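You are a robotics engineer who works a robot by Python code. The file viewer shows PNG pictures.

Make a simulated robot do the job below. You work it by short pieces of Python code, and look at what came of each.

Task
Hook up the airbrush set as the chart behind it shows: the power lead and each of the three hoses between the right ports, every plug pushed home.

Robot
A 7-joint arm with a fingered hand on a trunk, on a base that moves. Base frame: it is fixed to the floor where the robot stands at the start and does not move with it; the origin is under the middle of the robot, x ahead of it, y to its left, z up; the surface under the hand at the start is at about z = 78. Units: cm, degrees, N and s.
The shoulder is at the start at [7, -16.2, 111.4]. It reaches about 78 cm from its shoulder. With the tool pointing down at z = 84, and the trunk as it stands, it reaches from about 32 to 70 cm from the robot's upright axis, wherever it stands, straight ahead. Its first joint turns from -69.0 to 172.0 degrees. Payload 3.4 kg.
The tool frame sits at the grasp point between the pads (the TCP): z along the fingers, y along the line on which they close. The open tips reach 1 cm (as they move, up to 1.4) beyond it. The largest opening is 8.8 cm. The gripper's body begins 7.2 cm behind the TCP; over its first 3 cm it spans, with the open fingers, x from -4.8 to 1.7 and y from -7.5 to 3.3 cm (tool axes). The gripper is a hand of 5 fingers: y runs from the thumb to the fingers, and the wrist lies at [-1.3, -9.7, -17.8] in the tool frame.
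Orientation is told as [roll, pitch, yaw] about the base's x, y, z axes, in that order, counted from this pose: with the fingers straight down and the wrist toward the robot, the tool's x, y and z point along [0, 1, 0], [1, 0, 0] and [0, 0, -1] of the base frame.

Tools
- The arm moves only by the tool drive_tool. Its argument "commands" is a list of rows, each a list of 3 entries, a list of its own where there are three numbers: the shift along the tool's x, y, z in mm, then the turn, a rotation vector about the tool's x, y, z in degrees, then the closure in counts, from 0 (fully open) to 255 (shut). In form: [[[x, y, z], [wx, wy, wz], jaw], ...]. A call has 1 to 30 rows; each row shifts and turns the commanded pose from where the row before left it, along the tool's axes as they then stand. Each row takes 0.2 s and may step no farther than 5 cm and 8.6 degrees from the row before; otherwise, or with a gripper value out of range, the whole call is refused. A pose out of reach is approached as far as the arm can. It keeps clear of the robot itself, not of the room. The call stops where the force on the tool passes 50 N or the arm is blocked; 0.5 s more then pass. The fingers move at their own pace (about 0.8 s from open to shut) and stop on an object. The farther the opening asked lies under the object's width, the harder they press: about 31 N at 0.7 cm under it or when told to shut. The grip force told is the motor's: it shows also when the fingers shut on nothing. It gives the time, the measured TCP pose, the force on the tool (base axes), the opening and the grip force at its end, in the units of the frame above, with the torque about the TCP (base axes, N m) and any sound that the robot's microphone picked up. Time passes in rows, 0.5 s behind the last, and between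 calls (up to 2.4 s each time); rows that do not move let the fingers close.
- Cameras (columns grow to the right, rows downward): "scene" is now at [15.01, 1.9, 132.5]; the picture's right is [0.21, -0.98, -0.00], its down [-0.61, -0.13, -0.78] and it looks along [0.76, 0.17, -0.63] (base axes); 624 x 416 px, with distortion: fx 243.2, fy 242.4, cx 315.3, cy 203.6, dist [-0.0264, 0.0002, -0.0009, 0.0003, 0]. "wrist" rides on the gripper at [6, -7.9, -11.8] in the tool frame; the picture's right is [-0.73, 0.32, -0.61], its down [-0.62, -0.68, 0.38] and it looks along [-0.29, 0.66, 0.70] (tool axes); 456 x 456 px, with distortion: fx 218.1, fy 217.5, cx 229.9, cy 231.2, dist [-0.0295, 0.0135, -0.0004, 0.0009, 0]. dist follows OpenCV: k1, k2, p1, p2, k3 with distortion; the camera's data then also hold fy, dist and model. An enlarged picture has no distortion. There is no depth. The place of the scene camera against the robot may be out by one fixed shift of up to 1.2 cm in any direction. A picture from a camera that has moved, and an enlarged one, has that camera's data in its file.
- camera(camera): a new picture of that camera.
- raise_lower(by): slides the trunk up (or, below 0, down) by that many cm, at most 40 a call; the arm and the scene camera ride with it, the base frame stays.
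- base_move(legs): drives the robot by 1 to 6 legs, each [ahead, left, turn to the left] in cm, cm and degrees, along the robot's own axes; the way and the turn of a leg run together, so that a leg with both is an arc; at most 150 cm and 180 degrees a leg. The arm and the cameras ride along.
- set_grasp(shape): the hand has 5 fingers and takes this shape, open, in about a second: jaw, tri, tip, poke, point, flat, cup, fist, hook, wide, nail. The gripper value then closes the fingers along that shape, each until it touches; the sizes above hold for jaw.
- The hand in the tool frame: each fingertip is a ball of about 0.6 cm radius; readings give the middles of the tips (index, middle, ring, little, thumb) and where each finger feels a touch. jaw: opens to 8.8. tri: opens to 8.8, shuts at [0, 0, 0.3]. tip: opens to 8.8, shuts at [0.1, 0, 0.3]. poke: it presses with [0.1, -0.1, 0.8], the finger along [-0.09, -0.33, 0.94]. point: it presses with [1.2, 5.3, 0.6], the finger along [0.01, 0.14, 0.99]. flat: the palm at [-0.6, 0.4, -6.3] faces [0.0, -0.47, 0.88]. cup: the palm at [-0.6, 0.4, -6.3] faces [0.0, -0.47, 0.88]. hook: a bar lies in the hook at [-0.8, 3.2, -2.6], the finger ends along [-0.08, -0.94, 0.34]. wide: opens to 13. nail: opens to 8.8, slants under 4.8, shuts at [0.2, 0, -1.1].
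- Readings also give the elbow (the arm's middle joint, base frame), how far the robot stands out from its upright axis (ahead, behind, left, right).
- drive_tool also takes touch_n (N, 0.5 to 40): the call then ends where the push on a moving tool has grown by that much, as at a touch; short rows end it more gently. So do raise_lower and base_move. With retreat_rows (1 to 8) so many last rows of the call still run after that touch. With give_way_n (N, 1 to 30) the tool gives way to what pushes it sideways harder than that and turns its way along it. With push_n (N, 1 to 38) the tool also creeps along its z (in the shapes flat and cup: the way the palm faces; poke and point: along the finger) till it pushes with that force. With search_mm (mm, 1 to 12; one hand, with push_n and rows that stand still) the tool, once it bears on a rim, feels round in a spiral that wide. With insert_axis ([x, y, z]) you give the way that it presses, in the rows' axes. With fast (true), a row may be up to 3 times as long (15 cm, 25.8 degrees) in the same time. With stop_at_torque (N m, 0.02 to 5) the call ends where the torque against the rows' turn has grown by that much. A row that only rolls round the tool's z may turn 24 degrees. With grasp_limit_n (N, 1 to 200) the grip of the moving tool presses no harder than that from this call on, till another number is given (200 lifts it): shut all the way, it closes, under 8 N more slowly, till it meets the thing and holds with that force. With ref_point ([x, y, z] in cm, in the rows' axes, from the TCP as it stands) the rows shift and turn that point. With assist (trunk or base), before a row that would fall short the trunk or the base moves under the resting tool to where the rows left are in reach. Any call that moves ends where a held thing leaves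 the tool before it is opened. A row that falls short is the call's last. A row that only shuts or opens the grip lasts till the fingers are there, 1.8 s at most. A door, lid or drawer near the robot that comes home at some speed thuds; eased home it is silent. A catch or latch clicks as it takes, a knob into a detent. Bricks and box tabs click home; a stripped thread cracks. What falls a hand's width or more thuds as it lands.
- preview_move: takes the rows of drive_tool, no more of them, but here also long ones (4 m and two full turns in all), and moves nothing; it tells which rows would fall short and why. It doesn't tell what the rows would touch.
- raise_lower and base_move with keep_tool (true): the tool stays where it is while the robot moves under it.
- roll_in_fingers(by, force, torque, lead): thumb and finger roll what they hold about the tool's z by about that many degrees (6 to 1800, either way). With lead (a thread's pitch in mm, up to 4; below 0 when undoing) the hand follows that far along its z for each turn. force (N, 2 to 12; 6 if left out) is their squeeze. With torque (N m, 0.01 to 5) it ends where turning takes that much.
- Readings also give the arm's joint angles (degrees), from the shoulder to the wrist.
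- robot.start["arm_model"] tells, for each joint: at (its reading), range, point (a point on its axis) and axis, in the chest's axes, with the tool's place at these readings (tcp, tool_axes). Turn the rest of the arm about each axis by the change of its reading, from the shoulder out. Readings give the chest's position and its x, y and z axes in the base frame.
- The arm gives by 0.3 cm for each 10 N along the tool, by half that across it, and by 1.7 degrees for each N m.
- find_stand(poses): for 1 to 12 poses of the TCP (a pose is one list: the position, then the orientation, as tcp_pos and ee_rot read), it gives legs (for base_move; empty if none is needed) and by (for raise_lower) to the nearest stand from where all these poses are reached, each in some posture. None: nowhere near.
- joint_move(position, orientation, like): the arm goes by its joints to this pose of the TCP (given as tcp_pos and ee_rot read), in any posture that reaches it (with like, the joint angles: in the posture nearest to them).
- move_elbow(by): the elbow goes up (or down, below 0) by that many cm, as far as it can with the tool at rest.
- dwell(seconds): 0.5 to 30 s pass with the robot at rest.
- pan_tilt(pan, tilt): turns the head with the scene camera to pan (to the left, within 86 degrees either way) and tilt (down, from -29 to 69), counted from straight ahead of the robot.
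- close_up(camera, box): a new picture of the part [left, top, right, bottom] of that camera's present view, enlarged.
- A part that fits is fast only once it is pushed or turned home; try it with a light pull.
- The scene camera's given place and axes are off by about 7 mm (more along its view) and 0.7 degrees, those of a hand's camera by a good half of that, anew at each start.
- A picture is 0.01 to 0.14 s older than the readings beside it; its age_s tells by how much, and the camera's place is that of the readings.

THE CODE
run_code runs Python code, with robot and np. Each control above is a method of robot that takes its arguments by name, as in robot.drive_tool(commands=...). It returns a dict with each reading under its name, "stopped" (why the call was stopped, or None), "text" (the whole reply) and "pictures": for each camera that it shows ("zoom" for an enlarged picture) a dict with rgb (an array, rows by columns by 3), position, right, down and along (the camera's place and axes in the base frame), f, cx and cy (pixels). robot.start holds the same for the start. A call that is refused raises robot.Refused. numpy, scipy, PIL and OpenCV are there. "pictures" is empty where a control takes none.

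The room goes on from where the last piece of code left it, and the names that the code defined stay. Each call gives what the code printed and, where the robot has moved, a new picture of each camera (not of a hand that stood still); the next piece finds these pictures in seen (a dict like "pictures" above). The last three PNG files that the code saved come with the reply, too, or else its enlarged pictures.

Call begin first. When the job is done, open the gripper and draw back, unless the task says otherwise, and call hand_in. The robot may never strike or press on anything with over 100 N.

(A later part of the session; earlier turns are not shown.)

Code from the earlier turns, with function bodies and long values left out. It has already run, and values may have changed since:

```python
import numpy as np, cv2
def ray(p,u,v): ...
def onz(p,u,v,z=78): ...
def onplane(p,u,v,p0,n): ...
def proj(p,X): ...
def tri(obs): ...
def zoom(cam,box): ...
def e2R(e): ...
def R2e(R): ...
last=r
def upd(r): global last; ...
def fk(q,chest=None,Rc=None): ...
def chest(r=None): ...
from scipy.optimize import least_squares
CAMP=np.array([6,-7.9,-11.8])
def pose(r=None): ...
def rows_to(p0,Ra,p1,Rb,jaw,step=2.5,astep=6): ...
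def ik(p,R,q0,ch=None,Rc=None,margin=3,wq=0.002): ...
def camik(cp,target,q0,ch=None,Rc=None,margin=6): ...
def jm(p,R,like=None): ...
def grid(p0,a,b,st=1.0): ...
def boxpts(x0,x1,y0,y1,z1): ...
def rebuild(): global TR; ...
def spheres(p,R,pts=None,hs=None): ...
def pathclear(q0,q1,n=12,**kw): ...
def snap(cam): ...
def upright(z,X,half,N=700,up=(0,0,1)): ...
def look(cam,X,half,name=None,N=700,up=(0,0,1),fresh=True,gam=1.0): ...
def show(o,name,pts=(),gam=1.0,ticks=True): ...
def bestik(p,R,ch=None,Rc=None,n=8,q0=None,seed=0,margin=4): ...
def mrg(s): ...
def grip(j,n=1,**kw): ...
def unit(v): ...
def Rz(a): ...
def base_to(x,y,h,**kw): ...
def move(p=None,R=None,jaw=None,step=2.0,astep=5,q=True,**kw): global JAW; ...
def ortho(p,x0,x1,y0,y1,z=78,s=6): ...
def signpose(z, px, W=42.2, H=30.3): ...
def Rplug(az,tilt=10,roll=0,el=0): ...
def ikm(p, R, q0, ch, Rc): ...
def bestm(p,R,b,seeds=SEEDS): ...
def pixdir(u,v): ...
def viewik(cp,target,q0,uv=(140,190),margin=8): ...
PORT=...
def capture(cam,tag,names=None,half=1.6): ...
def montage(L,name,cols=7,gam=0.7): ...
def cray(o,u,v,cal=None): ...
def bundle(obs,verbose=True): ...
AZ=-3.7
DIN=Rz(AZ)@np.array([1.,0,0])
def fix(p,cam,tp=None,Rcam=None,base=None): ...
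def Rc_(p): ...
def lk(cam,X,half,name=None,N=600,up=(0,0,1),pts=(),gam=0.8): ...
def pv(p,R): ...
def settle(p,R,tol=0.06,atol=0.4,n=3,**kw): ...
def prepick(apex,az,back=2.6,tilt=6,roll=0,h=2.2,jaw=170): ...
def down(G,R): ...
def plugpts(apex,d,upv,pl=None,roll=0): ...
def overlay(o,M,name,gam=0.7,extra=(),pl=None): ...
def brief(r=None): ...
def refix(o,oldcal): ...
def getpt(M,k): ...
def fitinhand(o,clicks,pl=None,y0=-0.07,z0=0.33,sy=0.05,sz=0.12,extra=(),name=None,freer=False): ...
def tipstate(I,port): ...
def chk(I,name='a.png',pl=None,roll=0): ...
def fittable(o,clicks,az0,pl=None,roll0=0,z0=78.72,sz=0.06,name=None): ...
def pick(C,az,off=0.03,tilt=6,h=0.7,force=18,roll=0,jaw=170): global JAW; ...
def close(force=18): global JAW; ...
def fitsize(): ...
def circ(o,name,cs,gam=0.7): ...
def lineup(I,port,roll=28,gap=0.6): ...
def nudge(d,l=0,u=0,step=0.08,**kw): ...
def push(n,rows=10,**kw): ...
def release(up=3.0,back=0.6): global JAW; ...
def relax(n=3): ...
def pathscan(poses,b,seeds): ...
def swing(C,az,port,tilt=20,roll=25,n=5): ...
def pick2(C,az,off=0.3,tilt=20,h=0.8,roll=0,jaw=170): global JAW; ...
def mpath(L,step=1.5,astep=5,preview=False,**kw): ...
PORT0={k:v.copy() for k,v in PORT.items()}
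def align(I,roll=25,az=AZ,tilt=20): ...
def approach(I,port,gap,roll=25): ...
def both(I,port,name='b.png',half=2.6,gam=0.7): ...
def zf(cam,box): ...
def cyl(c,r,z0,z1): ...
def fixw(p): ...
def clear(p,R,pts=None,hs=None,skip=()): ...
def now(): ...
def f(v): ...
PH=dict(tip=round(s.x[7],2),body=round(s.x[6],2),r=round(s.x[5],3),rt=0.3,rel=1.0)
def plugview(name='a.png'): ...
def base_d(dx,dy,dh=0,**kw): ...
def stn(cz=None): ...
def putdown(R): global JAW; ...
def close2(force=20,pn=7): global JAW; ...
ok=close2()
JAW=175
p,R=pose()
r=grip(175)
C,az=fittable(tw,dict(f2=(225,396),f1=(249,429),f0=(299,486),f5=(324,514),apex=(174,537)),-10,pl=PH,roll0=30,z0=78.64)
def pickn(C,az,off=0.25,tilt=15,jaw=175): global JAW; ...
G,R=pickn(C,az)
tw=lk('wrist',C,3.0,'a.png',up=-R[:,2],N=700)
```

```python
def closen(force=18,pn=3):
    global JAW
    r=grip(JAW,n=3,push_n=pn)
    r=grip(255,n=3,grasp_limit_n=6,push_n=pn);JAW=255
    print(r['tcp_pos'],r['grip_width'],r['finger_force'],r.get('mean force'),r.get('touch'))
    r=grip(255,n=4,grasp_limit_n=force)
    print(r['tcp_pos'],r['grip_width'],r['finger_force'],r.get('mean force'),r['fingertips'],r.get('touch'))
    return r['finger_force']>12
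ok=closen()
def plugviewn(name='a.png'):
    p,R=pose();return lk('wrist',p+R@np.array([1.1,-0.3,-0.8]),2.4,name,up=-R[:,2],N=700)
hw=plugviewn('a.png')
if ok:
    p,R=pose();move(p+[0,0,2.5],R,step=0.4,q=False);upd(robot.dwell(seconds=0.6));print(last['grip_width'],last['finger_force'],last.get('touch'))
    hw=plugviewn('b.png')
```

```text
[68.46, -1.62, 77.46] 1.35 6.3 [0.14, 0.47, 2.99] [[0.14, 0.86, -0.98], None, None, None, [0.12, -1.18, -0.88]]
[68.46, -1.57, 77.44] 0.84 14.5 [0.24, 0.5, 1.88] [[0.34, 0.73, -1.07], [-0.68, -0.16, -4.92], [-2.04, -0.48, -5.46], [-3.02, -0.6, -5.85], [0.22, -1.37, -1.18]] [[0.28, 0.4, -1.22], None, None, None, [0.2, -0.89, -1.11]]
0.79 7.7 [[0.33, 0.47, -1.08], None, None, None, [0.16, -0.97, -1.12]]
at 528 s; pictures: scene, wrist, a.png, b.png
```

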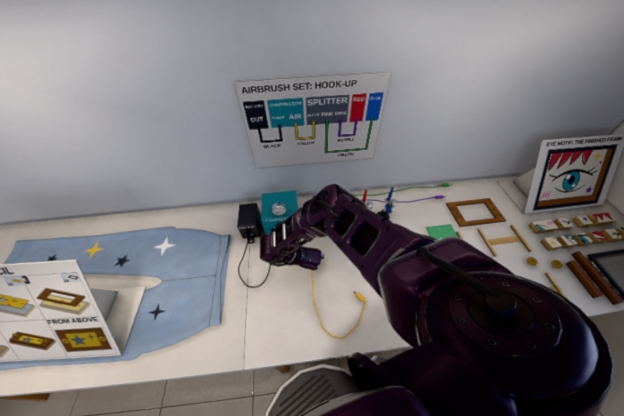

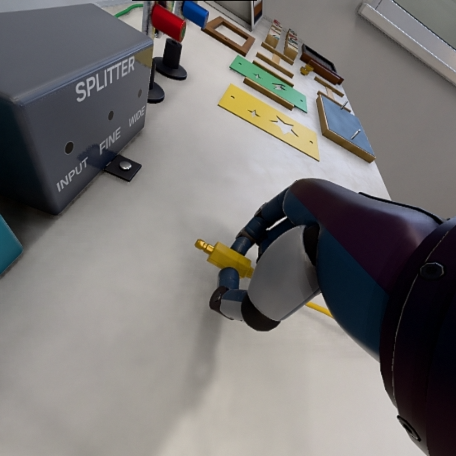

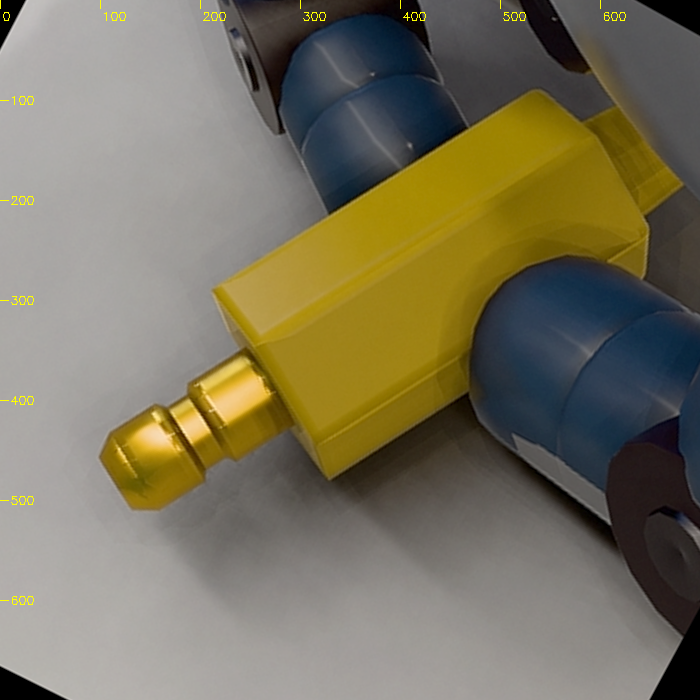

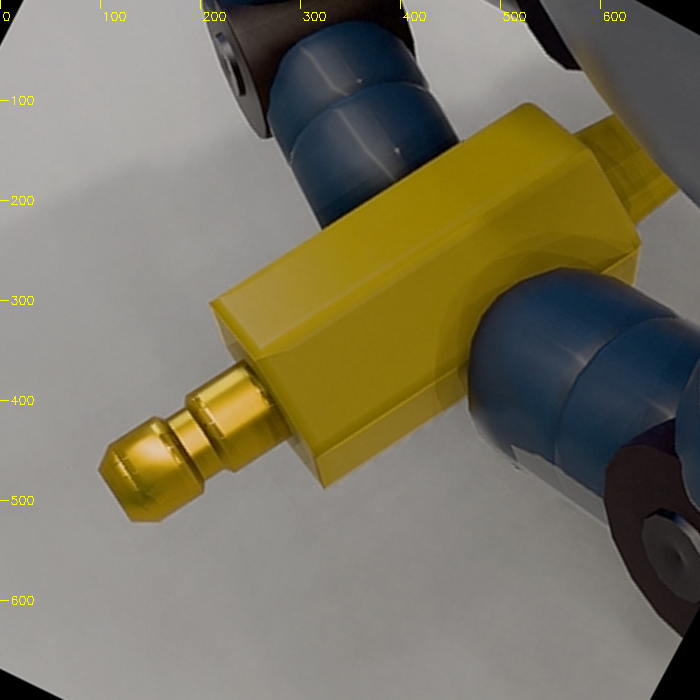

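```python
def stage(port,roll=22,tilt=15,dist=7):
    Ri=Rplug(AZ,tilt,roll);return (PORT[port]-DIN*dist-Ri@np.array([0.2,-0.45,-1.15]),Ri)
mpath([stage('AIR')],step=1,astep=3,touch_n=5)
upd(robot.dwell(seconds=0.7))
hw=plugviewn('a.png')
pv_=lk('wrist',PORT['AIR'],1.6,'b.png',N=400,pts=[PORT['AIR']])
```

```text
t 532.6 tcp [73.51, 4.17, 81.46] rot [15.4, 22.2, -93.4] F [-0.7, 0.2, -0.6] w 0.87 ff 8.3 stop None
   q [64.6, 25.7, -122.2, 62.8, -114.1, 55.6, 5.4] elb [59.57, -8.38, 120.3] base [18.37, 2.6, 25.3] chz 134.02
    touch : [[0.42, 0.48, -1.12], None, None, None, [0.3, -0.82, -1.11]]
at 534 s; pictures: scene, wrist, a.png, b.png
```

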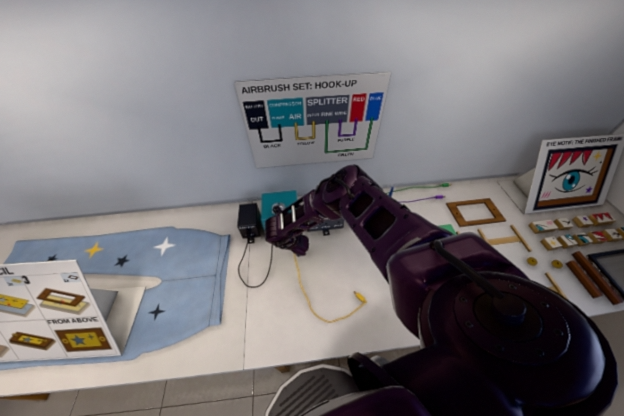

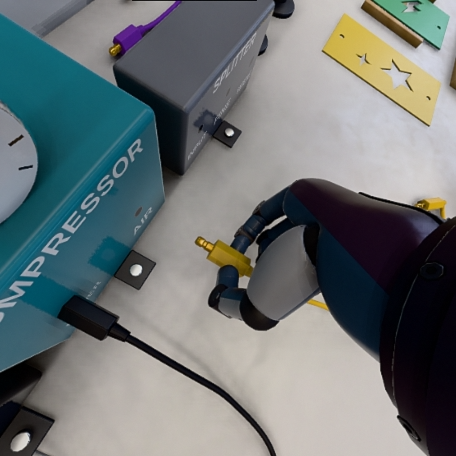

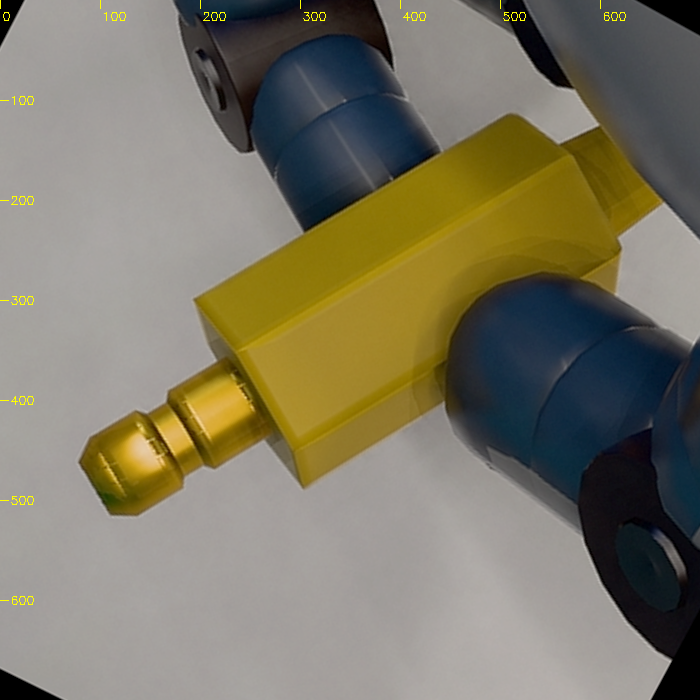

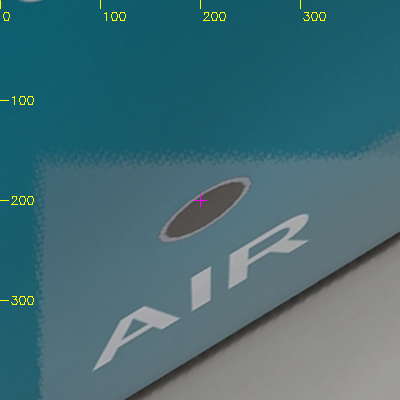

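```python
def fitinhand(o,clicks,pl,y0=-0.45,z0=-1.1,sy=0.2,sz=0.15,name=None,pitch0=0.25):
    p,R=o['tp']
    def mk(v):
        d=unit([1,v[3],v[4]]);c=np.array([0.25,v[1],v[2]]);F=c+d*v[0]
        return plugpts(p+R@(F+d*pl['tip']),R@d,-R[:,2],pl,v[5]),F,d
    def f(v):
        M,_,_=mk(v);res=[(proj(o,getpt(M,k))-np.array(uv))/2.5 for k,uv in clicks.items()]
        return np.r_[np.concatenate(res),(v[1]-y0)/sy,(v[2]-z0)/sz,v[3]/0.2,(v[4]-pitch0)/0.3,v[5]/40]
    s=least_squares(f,[1.5,y0,z0,0,pitch0,10]);M,F,d=mk(s.x)
    print('F',F,'grip from front',round(s.x[0],2),'yaw,pitch',np.degrees(np.arctan(s.x[3:5])),'roll',round(s.x[5],1),'c',s.x[1:3],'res',np.abs(s.fun).max().round(1))
    if name: overlay(o,M,name,pl=pl)
    return dict(F=F,d=d,apex=F+d*pl['tip'])
I=fitinhand(hw,dict(f2=(194,299),f1=(238,351),f0=(294,449),f5=(303,489),b2=(516,113),b1=(570,153),b0=(622,252),apex=(91,482)),PH,name='a.png')
X=onz(pv_,205,209,PORT0['AIR'][2]);print(Rz(-AZ)@(X-PORT0['AIR']));PORT['AIR']=X
approach(I,'AIR',1.2,roll=22);now()
bo=both(I,'AIR')
```

```text
F [ 1.82 -0.19 -0.65] grip from front 1.61 yaw,pitch [ 0.18 12.13] roll 17.2 c [-0.2  -0.99] res 2.0
[-0.09  0.01  0.  ]
tip depth,left,up [-1.23  0.03  0.05] F [-0.22 -0.16 -0.1 ] w 0.87 touch [[0.41, 0.49, -1.1], [0.38, -0.84, -1.1]]
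clear {'comp': 3.6, 'bat': 8.4, 'spl': 3.3, 'gauge': 2.9, 'table': 2.0}
at 536 s; pictures: scene, wrist, a.png, b.png
```

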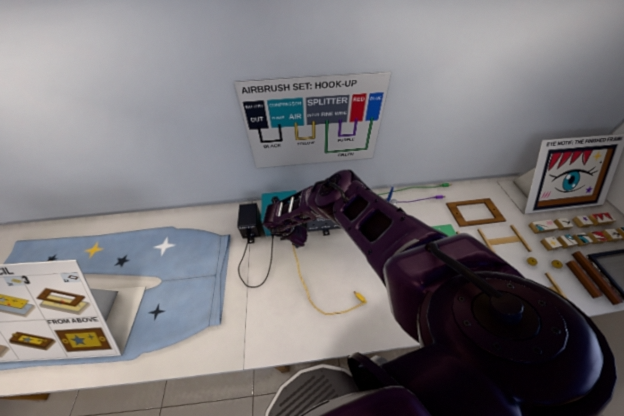

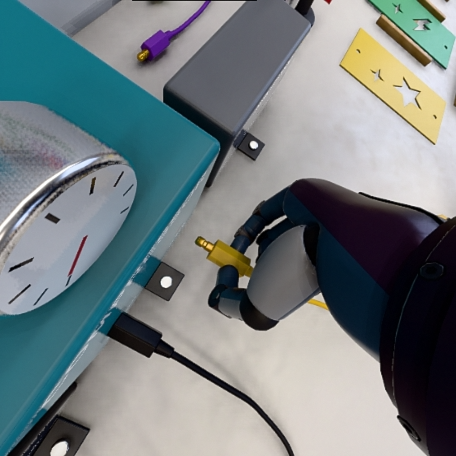

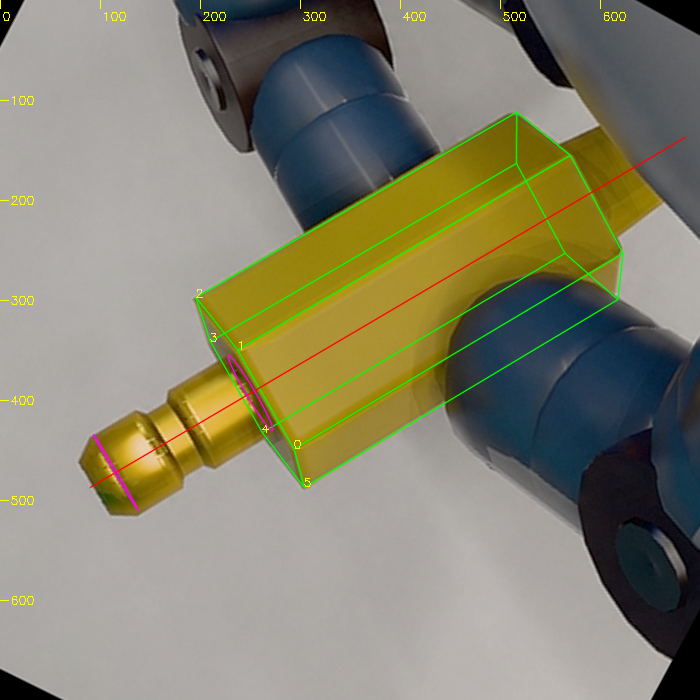

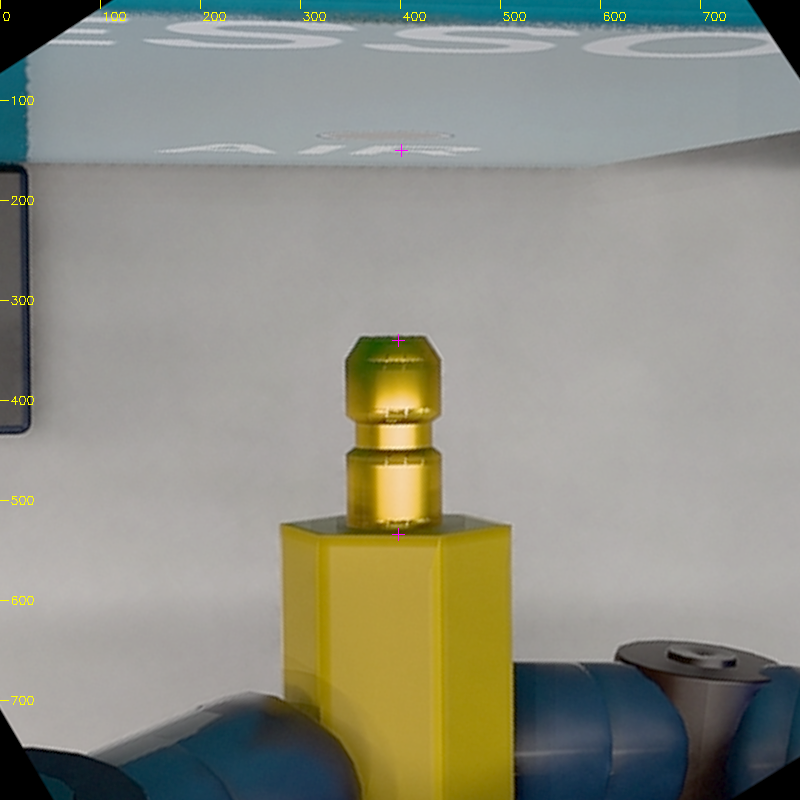

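```python
nudge(0.95,0.0,0.0,step=0.2);tipstate(I,'AIR')
bo=both(I,'AIR','a.png')
nudge(1.0,step=0.07,touch_n=3);tipstate(I,'AIR')
bo=both(I,'AIR')
```

```text
tip depth,left,up [-0.34 -0.03 -0.05] F [ 0.13 -0.04 -0.22] w 0.87 touch [[0.42, 0.54, -1.05], [0.35, -0.87, -1.13]]
stopped in row 14: the force on the tool changed by as much as was ask
tip depth,left,up [ 0.47 -0.04  0.  ] F [-0.96 -0.56 -0.55] w 0.71 touch [[0.27, 0.47, -1.13], [0.18, -0.79, -1.14]]
at 542 s; pictures: scene, wrist, a.png, b.png
```

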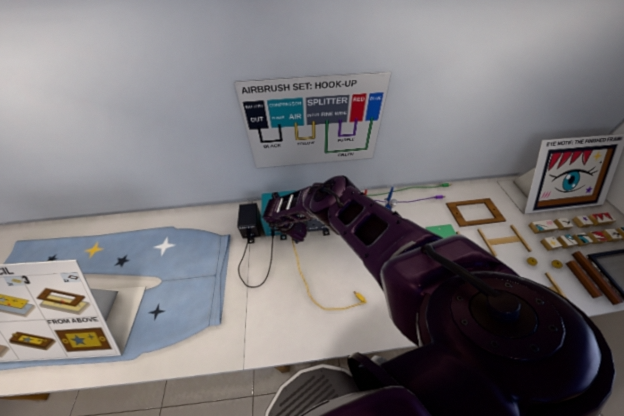

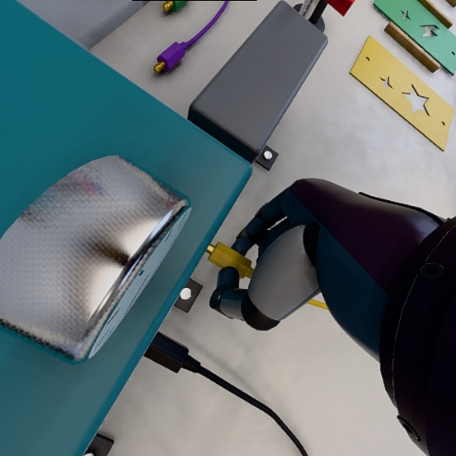

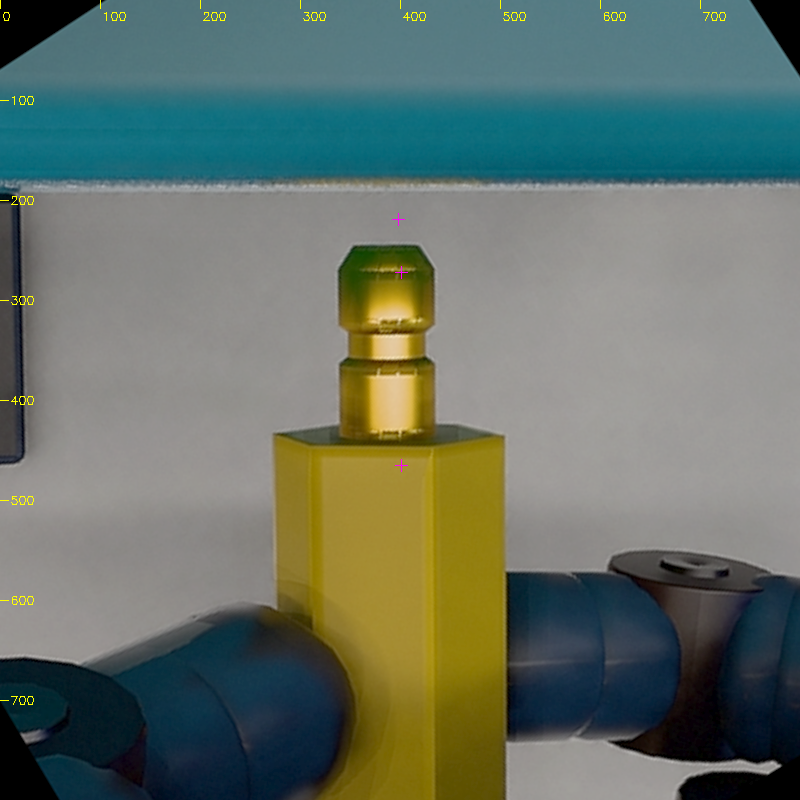

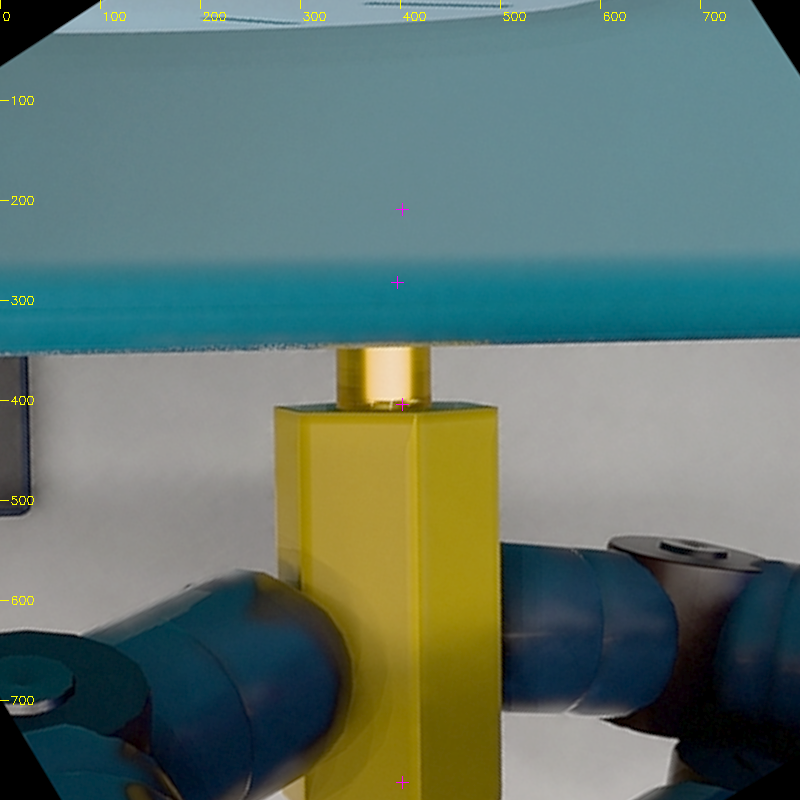

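```python
r=grip(255,n=2,grasp_limit_n=21)
r=push(12,rows=10);tipstate(I,'AIR');print(r['finger_force'])
bo=both(I,'AIR')
```

```text
tip depth,left,up [ 1.08 -0.15 -0.2 ] F [-7.54 -1.1  -0.95] w 0.67 touch [[0.34, 0.45, -1.08], [0.06, -0.88, -1.13]]
21.1
at 545 s; pictures: scene, wrist, b.png
```

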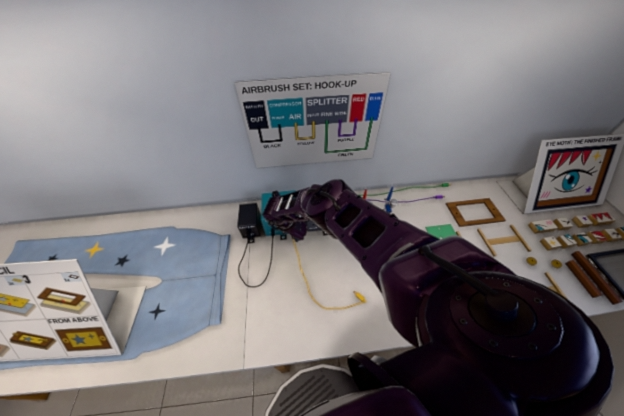

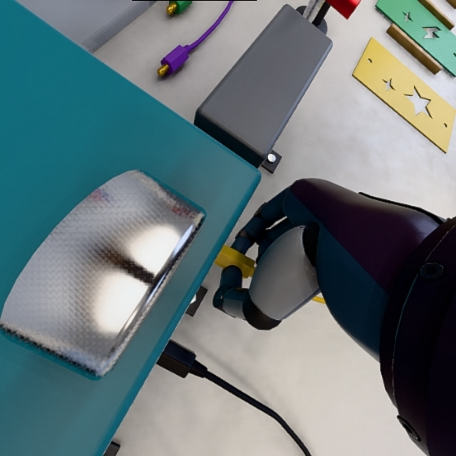

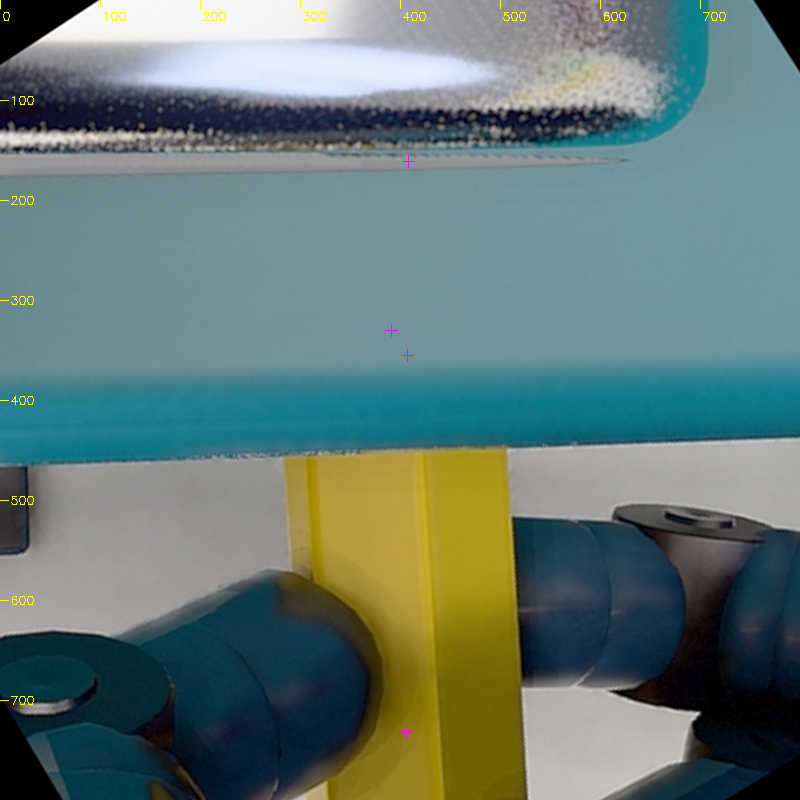

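```python
nudge(0,0.1,0.05)
r=push(17,rows=12);tipstate(I,'AIR');print(r['finger_force'],r['wrist_torque'])
bo=both(I,'AIR')
```

```text
heard : snap
tip depth,left,up [ 1.7   0.02 -0.14] F [-13.52  -1.47  -2.11] w 0.69 touch [[0.36, 0.61, -1.06], [0.19, -0.69, -1.26]]
21.0 [0.02, -0.21, -0.1]
at 549 s; pictures: scene, wrist, b.png
```

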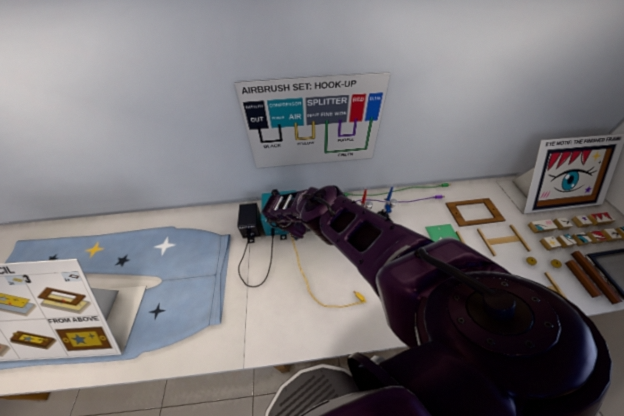

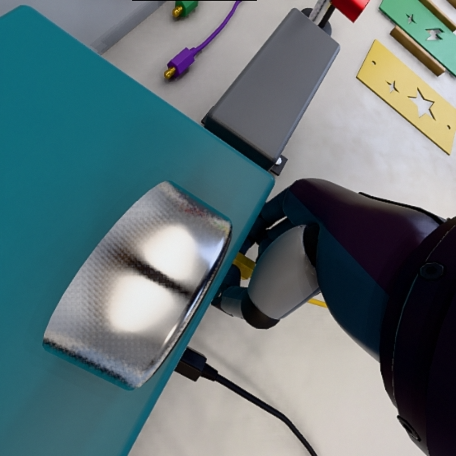

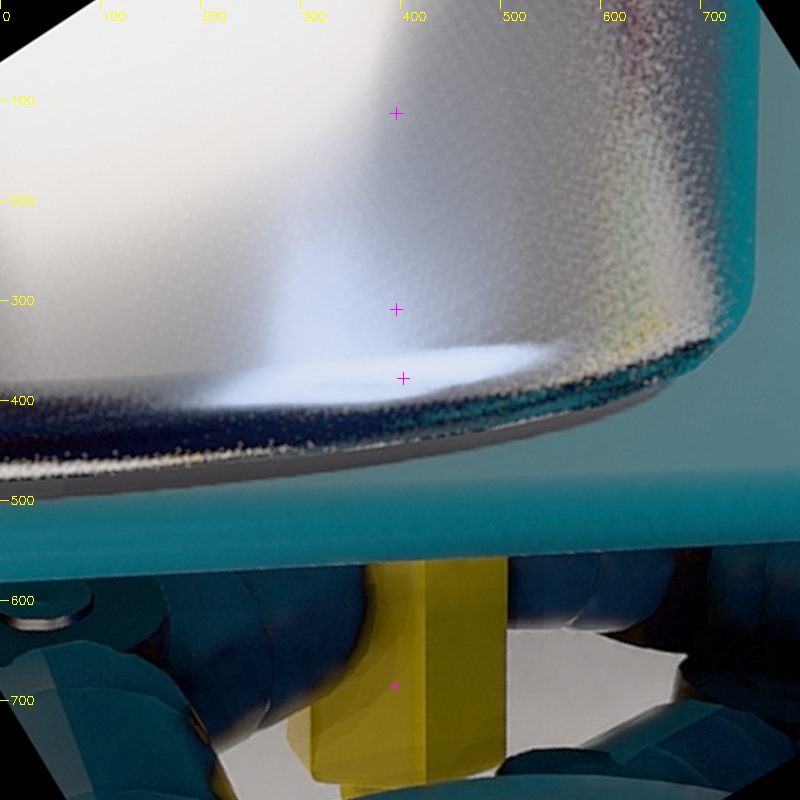

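```python
def release(up=3.0,back=0.6,j=178):
    global JAW
    r=grip(212);r=grip(j);JAW=j
    p,R=pose();move(p-R[:,2]*up-DIN*back,R,step=0.5,q=False,touch_n=5)
def inspect(port,name='a.png'):
    p,R=pose();c=p+R@CAMP;k=(c-PORT[port])@DIN+1.3
    move(p-DIN*k,R,step=0.8,q=False,touch_n=4);upd(robot.dwell(seconds=0.5))
    return lk('wrist',PORT[port]-DIN*1.5,3,name,up=DIN,gam=0.7)
relax();release(up=3.5,back=0.5);vw=inspect('AIR')
o=lk('scene',[54,-14,78.6],6,'b.png',up=(1,0,0))
```

```text
relaxed [-2.24, -0.46, -3.43]
at 560 s; pictures: scene, wrist, a.png, b.png
```

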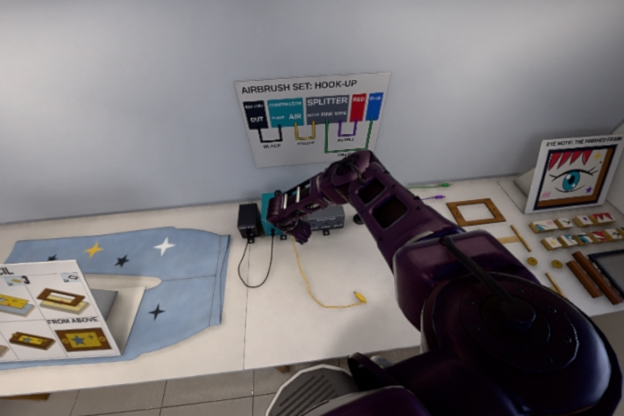

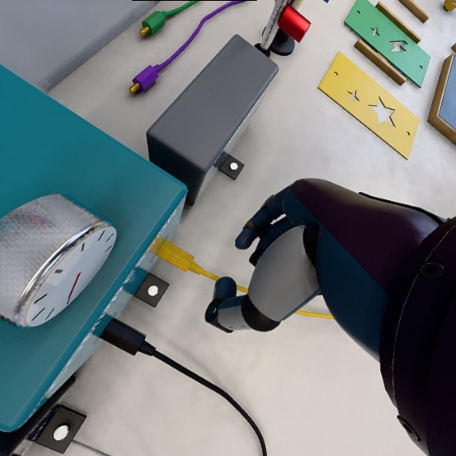

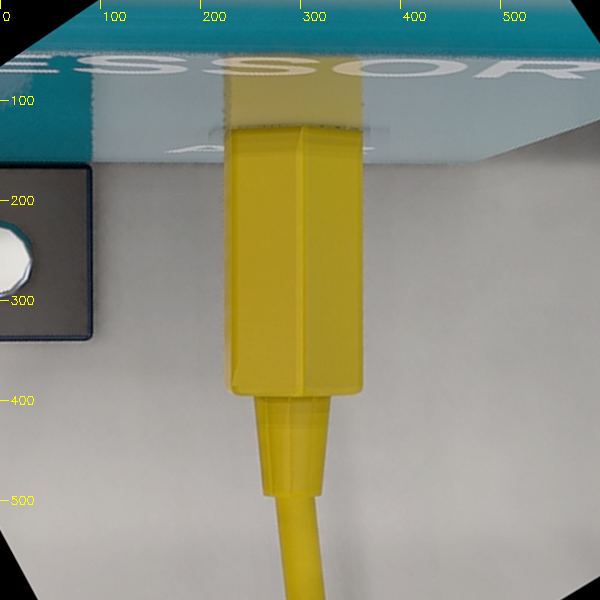

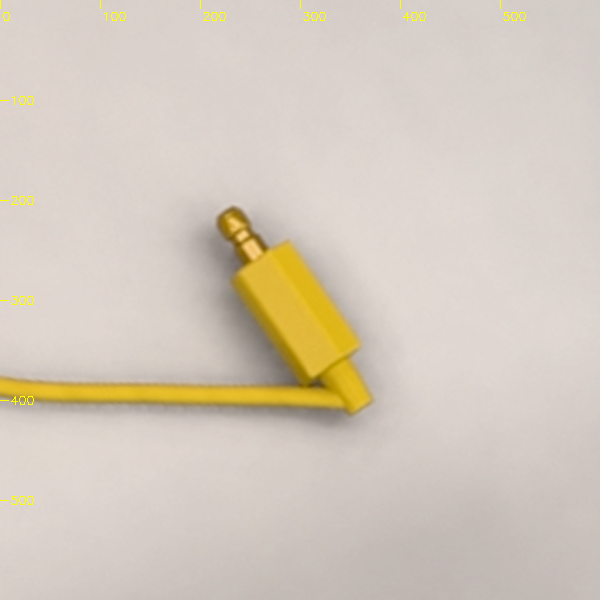

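```python
A=onz(o,226,210,78.65);E=onz(o,360,405,78.65);Cy=onz(o,296,312,78.65);print(A,E,Cy,np.degrees(np.arctan2(*(A-E)[1::-1])))
for az_ in (30,0,-30,-60):
    print(az_,[bestm([Cy[0],Cy[1],77.6],Rplug(az_,t,0),stn(),[[60,50,-125,95,-110,70,30]]) for t in (5,15)])
```

```text
[ 55.75 -12.48  78.65] [ 51.88 -15.22  78.65] [ 53.72 -13.92  78.65] 35.305490554826044
30 [[(3, array([  47.,   43., -130.,   98., -157.,   78.,    8.]))], [(0, array([  49.,   39., -141.,   99., -164.,   80.,   26.]))]]
0 [[(6, array([  50.,   41., -127.,   92., -133.,   75.,   20.]))], [(3, array([  49.,   38., -131.,   94., -141.,   78.,   35.]))]]
-30 [[(13, array([  52.,   41., -124.,   84., -110.,   68.,   28.]))], [(9, array([  52.,   37., -127.,   85., -117.,   72.,   42.]))]]
-60 [[(18, array([  52.,   43., -121.,   75.,  -88.,   63.,   32.]))], [(14, array([  53.,   39., -123.,   75.,  -94.,   67.,   46.]))]]
at 560 s; pictures: none, as the robot has not moved
```

```python
Rn=Rplug(-25,10,0)
p,R=pose();move(p+[-5,0,3],R,step=1.5,q=False)
r=upd(robot.set_grasp(shape='tip'));r=grip(240);JAW=240
L=[([62,-7,86],Rplug(-15,12,8)),([56.2,-10.2,81.5],Rn)]
mpath(L,step=2,touch_n=5)
mpath([([56.2,-10.2,79.3],Rn)],step=0.5,touch_n=3)
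mpath([([56.0,-12,79.3],Rn),([55.2,-14.6,79.3],Rn)],step=0.4,touch_n=4)
p,R=pose();move(p+[0.3,0.5,3.5],Rplug(-25,15,0),step=0.8,q=False)
r=upd(robot.set_grasp(shape='nail'));r=grip(175);JAW=175
move([53.5,-18,82.5],Rplug(-25,15,0),step=1.2,q=False);upd(robot.dwell(seconds=0.5))
tw=lk('wrist',[54,-15.5,78.7],4,'a.png',up=-pose()[1][:,2],N=700)
```

```text
t 573.7 tcp [56.11, -10.26, 81.44] rot [10.2, 0.0, -115.3] F [1.4, -0.3, -0.2] w 0.56 ff 0.0 stop None
   q [60.3, 38.0, -127.0, 92.0, -112.0, 76.7, 35.1] elb [58.16, -15.41, 119.77] base [18.37, 2.6, 25.3] chz 133.84
t 575.1 tcp [56.27, -10.16, 79.41] rot [10.1, 0.1, -114.6] F [-1.0, -0.7, 0.7] w 0.56 ff 0.1 stop None
   q [57.5, 35.7, -126.7, 86.4, -112.2, 74.5, 33.0] elb [57.25, -14.47, 118.18] base [18.37, 2.6, 25.3] chz 133.84
t 578.3 tcp [55.27, -14.57, 79.2] rot [10.0, 0.1, -115.1] F [-0.1, 0.4, 0.1] w 0.57 ff 0.2 stop None
   q [57.2, 40.9, -130.1, 89.4, -115.4, 70.6, 34.0] elb [57.24, -17.42, 119.41] base [18.37, 2.6, 25.3] chz 134.14
at 584 s; pictures: scene, wrist, a.png
```

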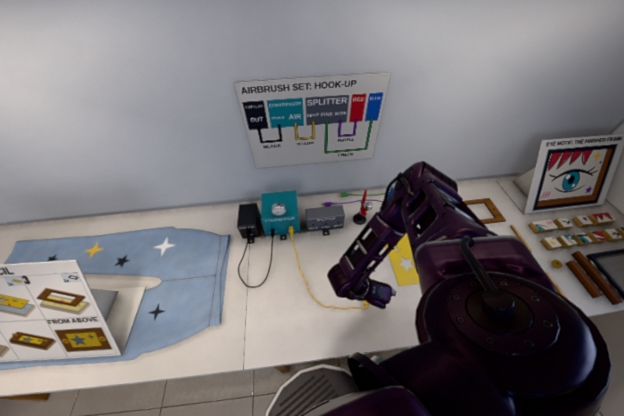

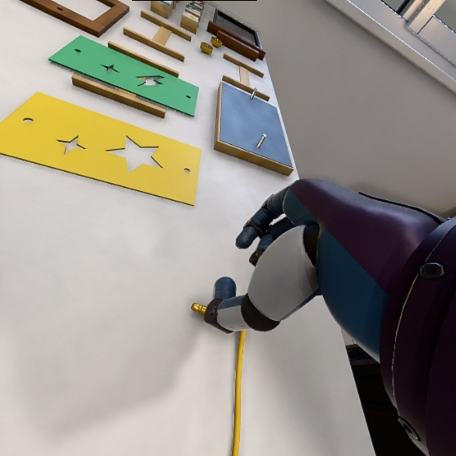

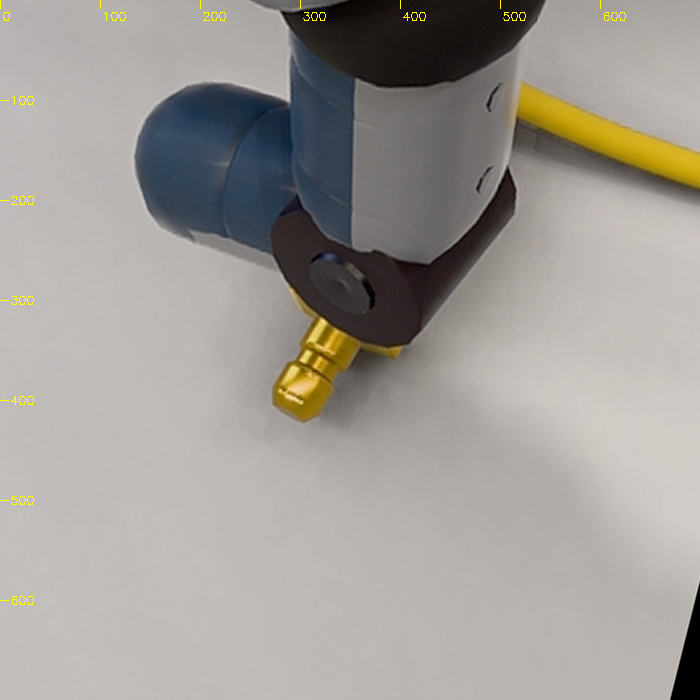

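```python
def lookplug(C,az,name='a.png',tilt=12):
    d=Rz(az)@np.array([1.,0,0]);R=Rplug(az,tilt,0)
    move(np.array([C[0],C[1],81.5])-d*3.2,R,step=1.2,q=False,touch_n=5);upd(robot.dwell(seconds=0.5))
    return lk('wrist',[C[0],C[1],78.65],3.5,name,up=-R[:,2],N=700)
tw=lookplug([52.8,-15.3],-10)
```

```text
at 587 s; pictures: scene, wrist, a.png
```

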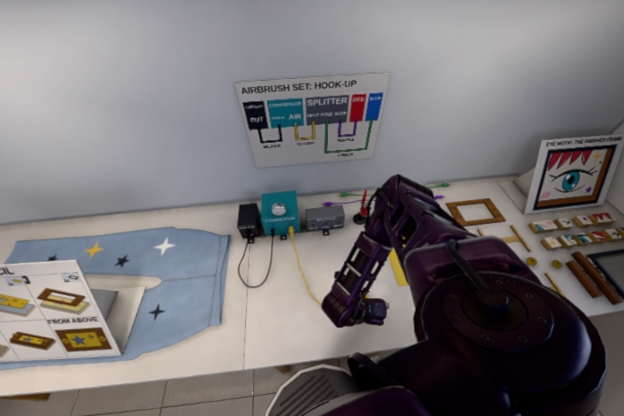

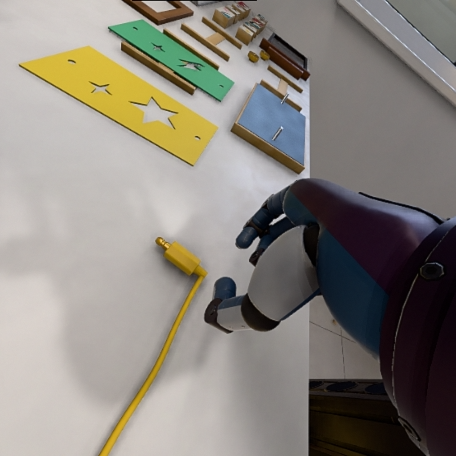

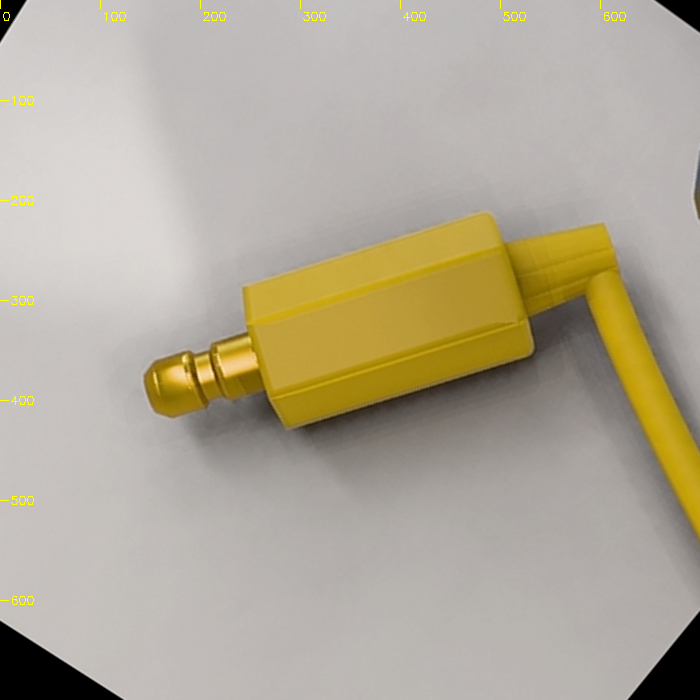

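```python
C,az=fittable(tw,dict(f2=(243,288),f1=(248,324),f0=(269,396),f5=(286,429),b2=(492,211),b1=(503,244),b0=(527,322),b5=(535,354),apex=(145,392)),-15,pl=PH,roll0=30,z0=78.64)
def getplug(C,az,off=0.25,tilt=17,lift=2.5):
    G,R=pickn(C,az,off=off,tilt=tilt)
    ok=closen()
    if ok:
        p,R=pose();move(p+[0,0,lift],R,step=0.4,q=False);upd(robot.dwell(seconds=0.6));print(last['grip_width'],last['finger_force'],last.get('touch'))
        ok=last['grip_width']>0.3
    plugviewn('a.png');return ok
ok=getplug(C,az,off=0.15)
L=[([62,-9,82],Rplug(-10,17,12)),stage('INPUT',22,17)]
mpath(L,preview=True)
```

```text
centre [ 52.31 -15.34  78.66] az,el,roll [-17.19   0.5   30.63] res 0.9
   err [-0.04  0.1   0.33] 0.2 stopped in row 21: the force on the tool changed by as much as was asked; the commanded pose now lies on the row's line, as far along as the tool got
down [ 52.35 -15.49  77.54] err (along,left,up) [ 0.    0.07 -0.04] [-0.55, 0.67, 1.57] [[-0.19, 1.65, -0.47], None, None, None, [-0.16, -1.67, -0.58]]
[52.35, -15.48, 77.52] 1.22 5.5 [-0.01, -0.16, 1.86] [[0.22, 0.62, -0.96], None, None, None, [0.22, -0.95, -0.85]]
[52.35, -15.47, 77.49] 0.89 7.8 [0.03, 0.17, 0.48] [[0.32, 0.95, -1.12], [-0.7, -0.33, -4.74], [-2.1, -0.61, -5.3], [-3.15, -0.64, -5.82], [0.16, -1.3, -1.14]] [[0.36, 0.42, -1.23], None, None, None, [0.26, -0.9, -1.04]]
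every row is in reach
at 598 s; pictures: scene, wrist, a.png
```

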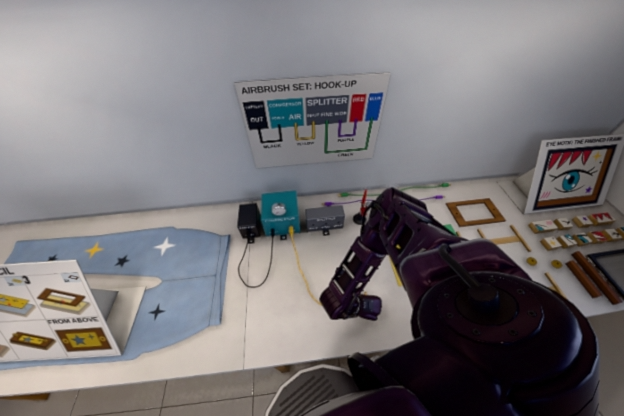

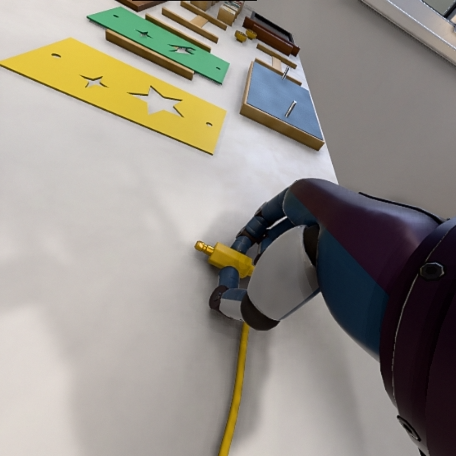

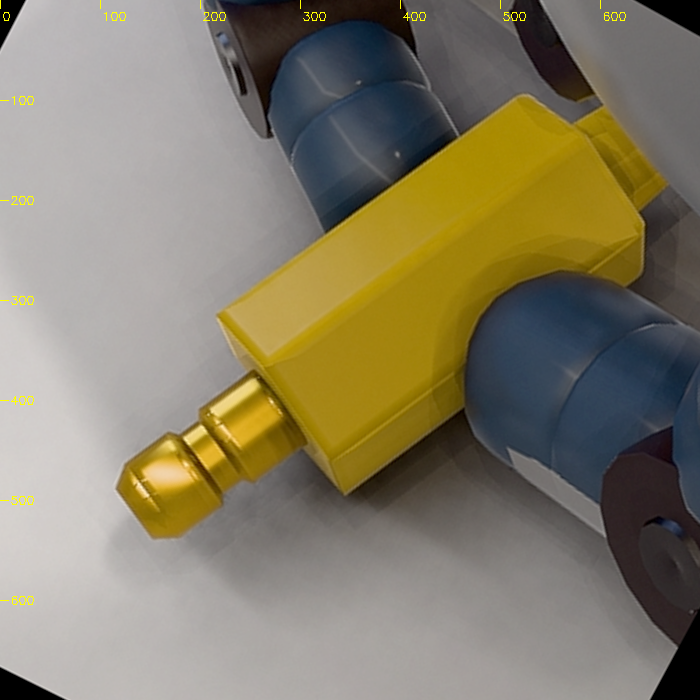

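```python
def lift(h=2.5):
    p,R=pose();r=move(p+[0,0,h],R,step=0.4,q=False);upd(robot.dwell(seconds=0.6));print(last['grip_width'],last['finger_force'],last.get('touch'))
    return last['grip_width']>0.3 and not r['stopped']
if lift():
    mpath(L,step=1,astep=3,touch_n=5)
    upd(robot.dwell(seconds=0.7))
    hw=plugviewn('a.png')
    pv_=lk('wrist',PORT['INPUT'],1.6,'b.png',N=400,pts=[PORT['INPUT']])
```

```text
0.87 8.2 [[0.29, 0.47, -1.18], None, None, None, [0.23, -0.9, -1.13]]
t 610.7 tcp [72.95, -3.56, 81.27] rot [16.9, 21.6, -94.0] F [0.2, -0.1, 0.1] w 0.84 ff 7.7 stop None
   q [63.9, 37.2, -123.0, 72.5, -122.6, 53.3, 9.9] elb [58.96, -14.49, 121.21] base [18.37, 2.6, 25.3] chz 134.04
    touch : [[0.33, 0.55, -1.19], None, None, None, [0.2, -0.81, -1.09]]
at 611 s; pictures: scene, wrist, a.png, b.png
```

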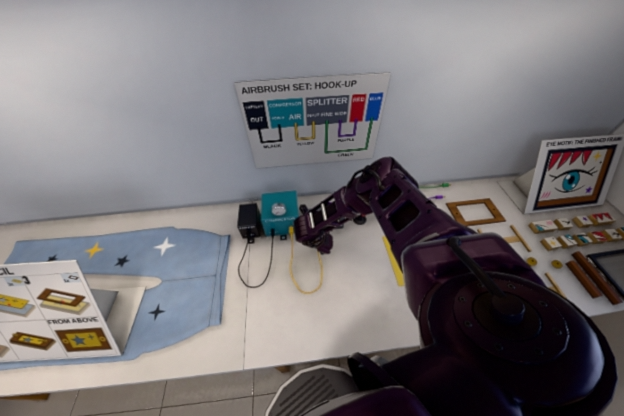

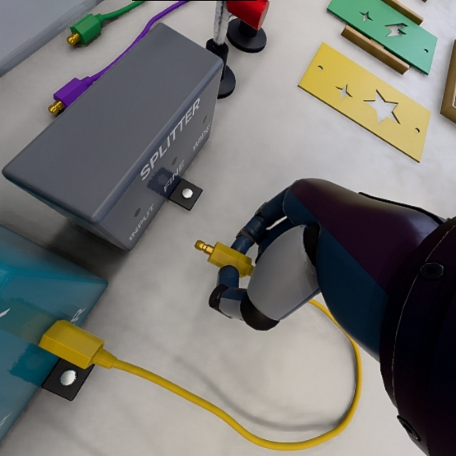

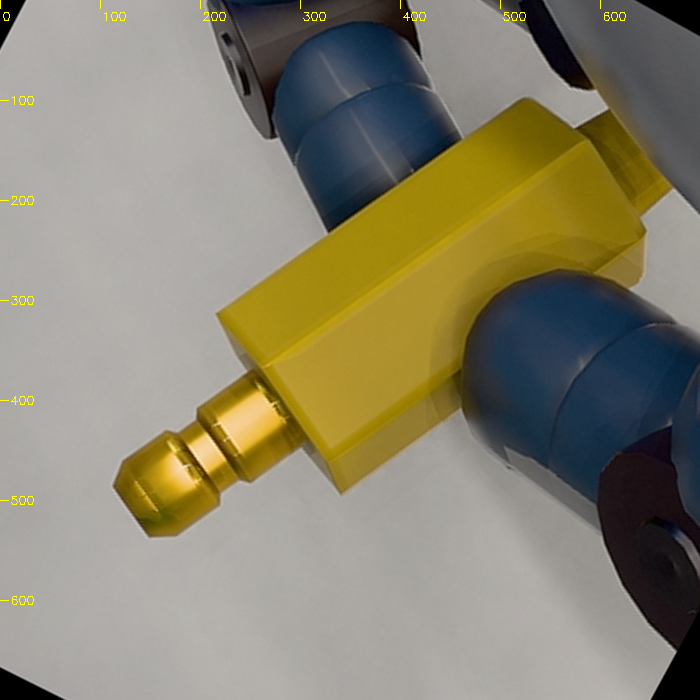

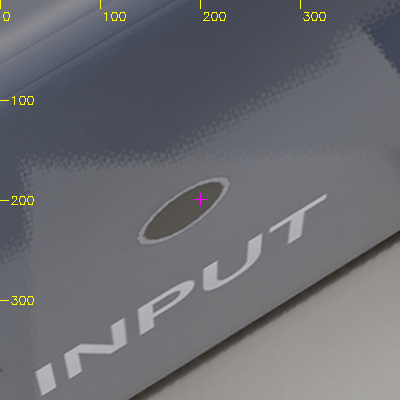

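```python
I=fitinhand(hw,dict(f2=(216,314),f1=(266,366),f0=(330,458),f5=(341,493),b2=(528,96),b1=(585,138),b0=(645,232),apex=(129,510)),PH,y0=-0.25,z0=-1.05,name='a.png')
def setport(n,o,u,v):
    X=onz(o,u,v,PORT0[n][2]);print(Rz(-AZ)@(X-PORT0[n]));PORT[n]=X
setport('INPUT',pv_,184,211)
approach(I,'INPUT',1.0,roll=22);now()
bo=both(I,'INPUT')
```

```text
F [ 1.7  -0.41 -0.7 ] grip from front 1.51 yaw,pitch [-3.6  16.12] roll 17.0 c [-0.32 -1.12] res 0.9
[-0.02  0.16  0.  ]
tip depth,left,up [-1.03 -0.   -0.  ] F [ 0.07  0.06 -0.13] w 0.84 touch [[0.21, 0.49, -1.24], [0.22, -0.75, -1.09]]
clear {'comp': 3.5, 'spl': 2.1, 'gauge': 5.0, 'table': 1.8}
at 614 s; pictures: scene, wrist, a.png, b.png
```

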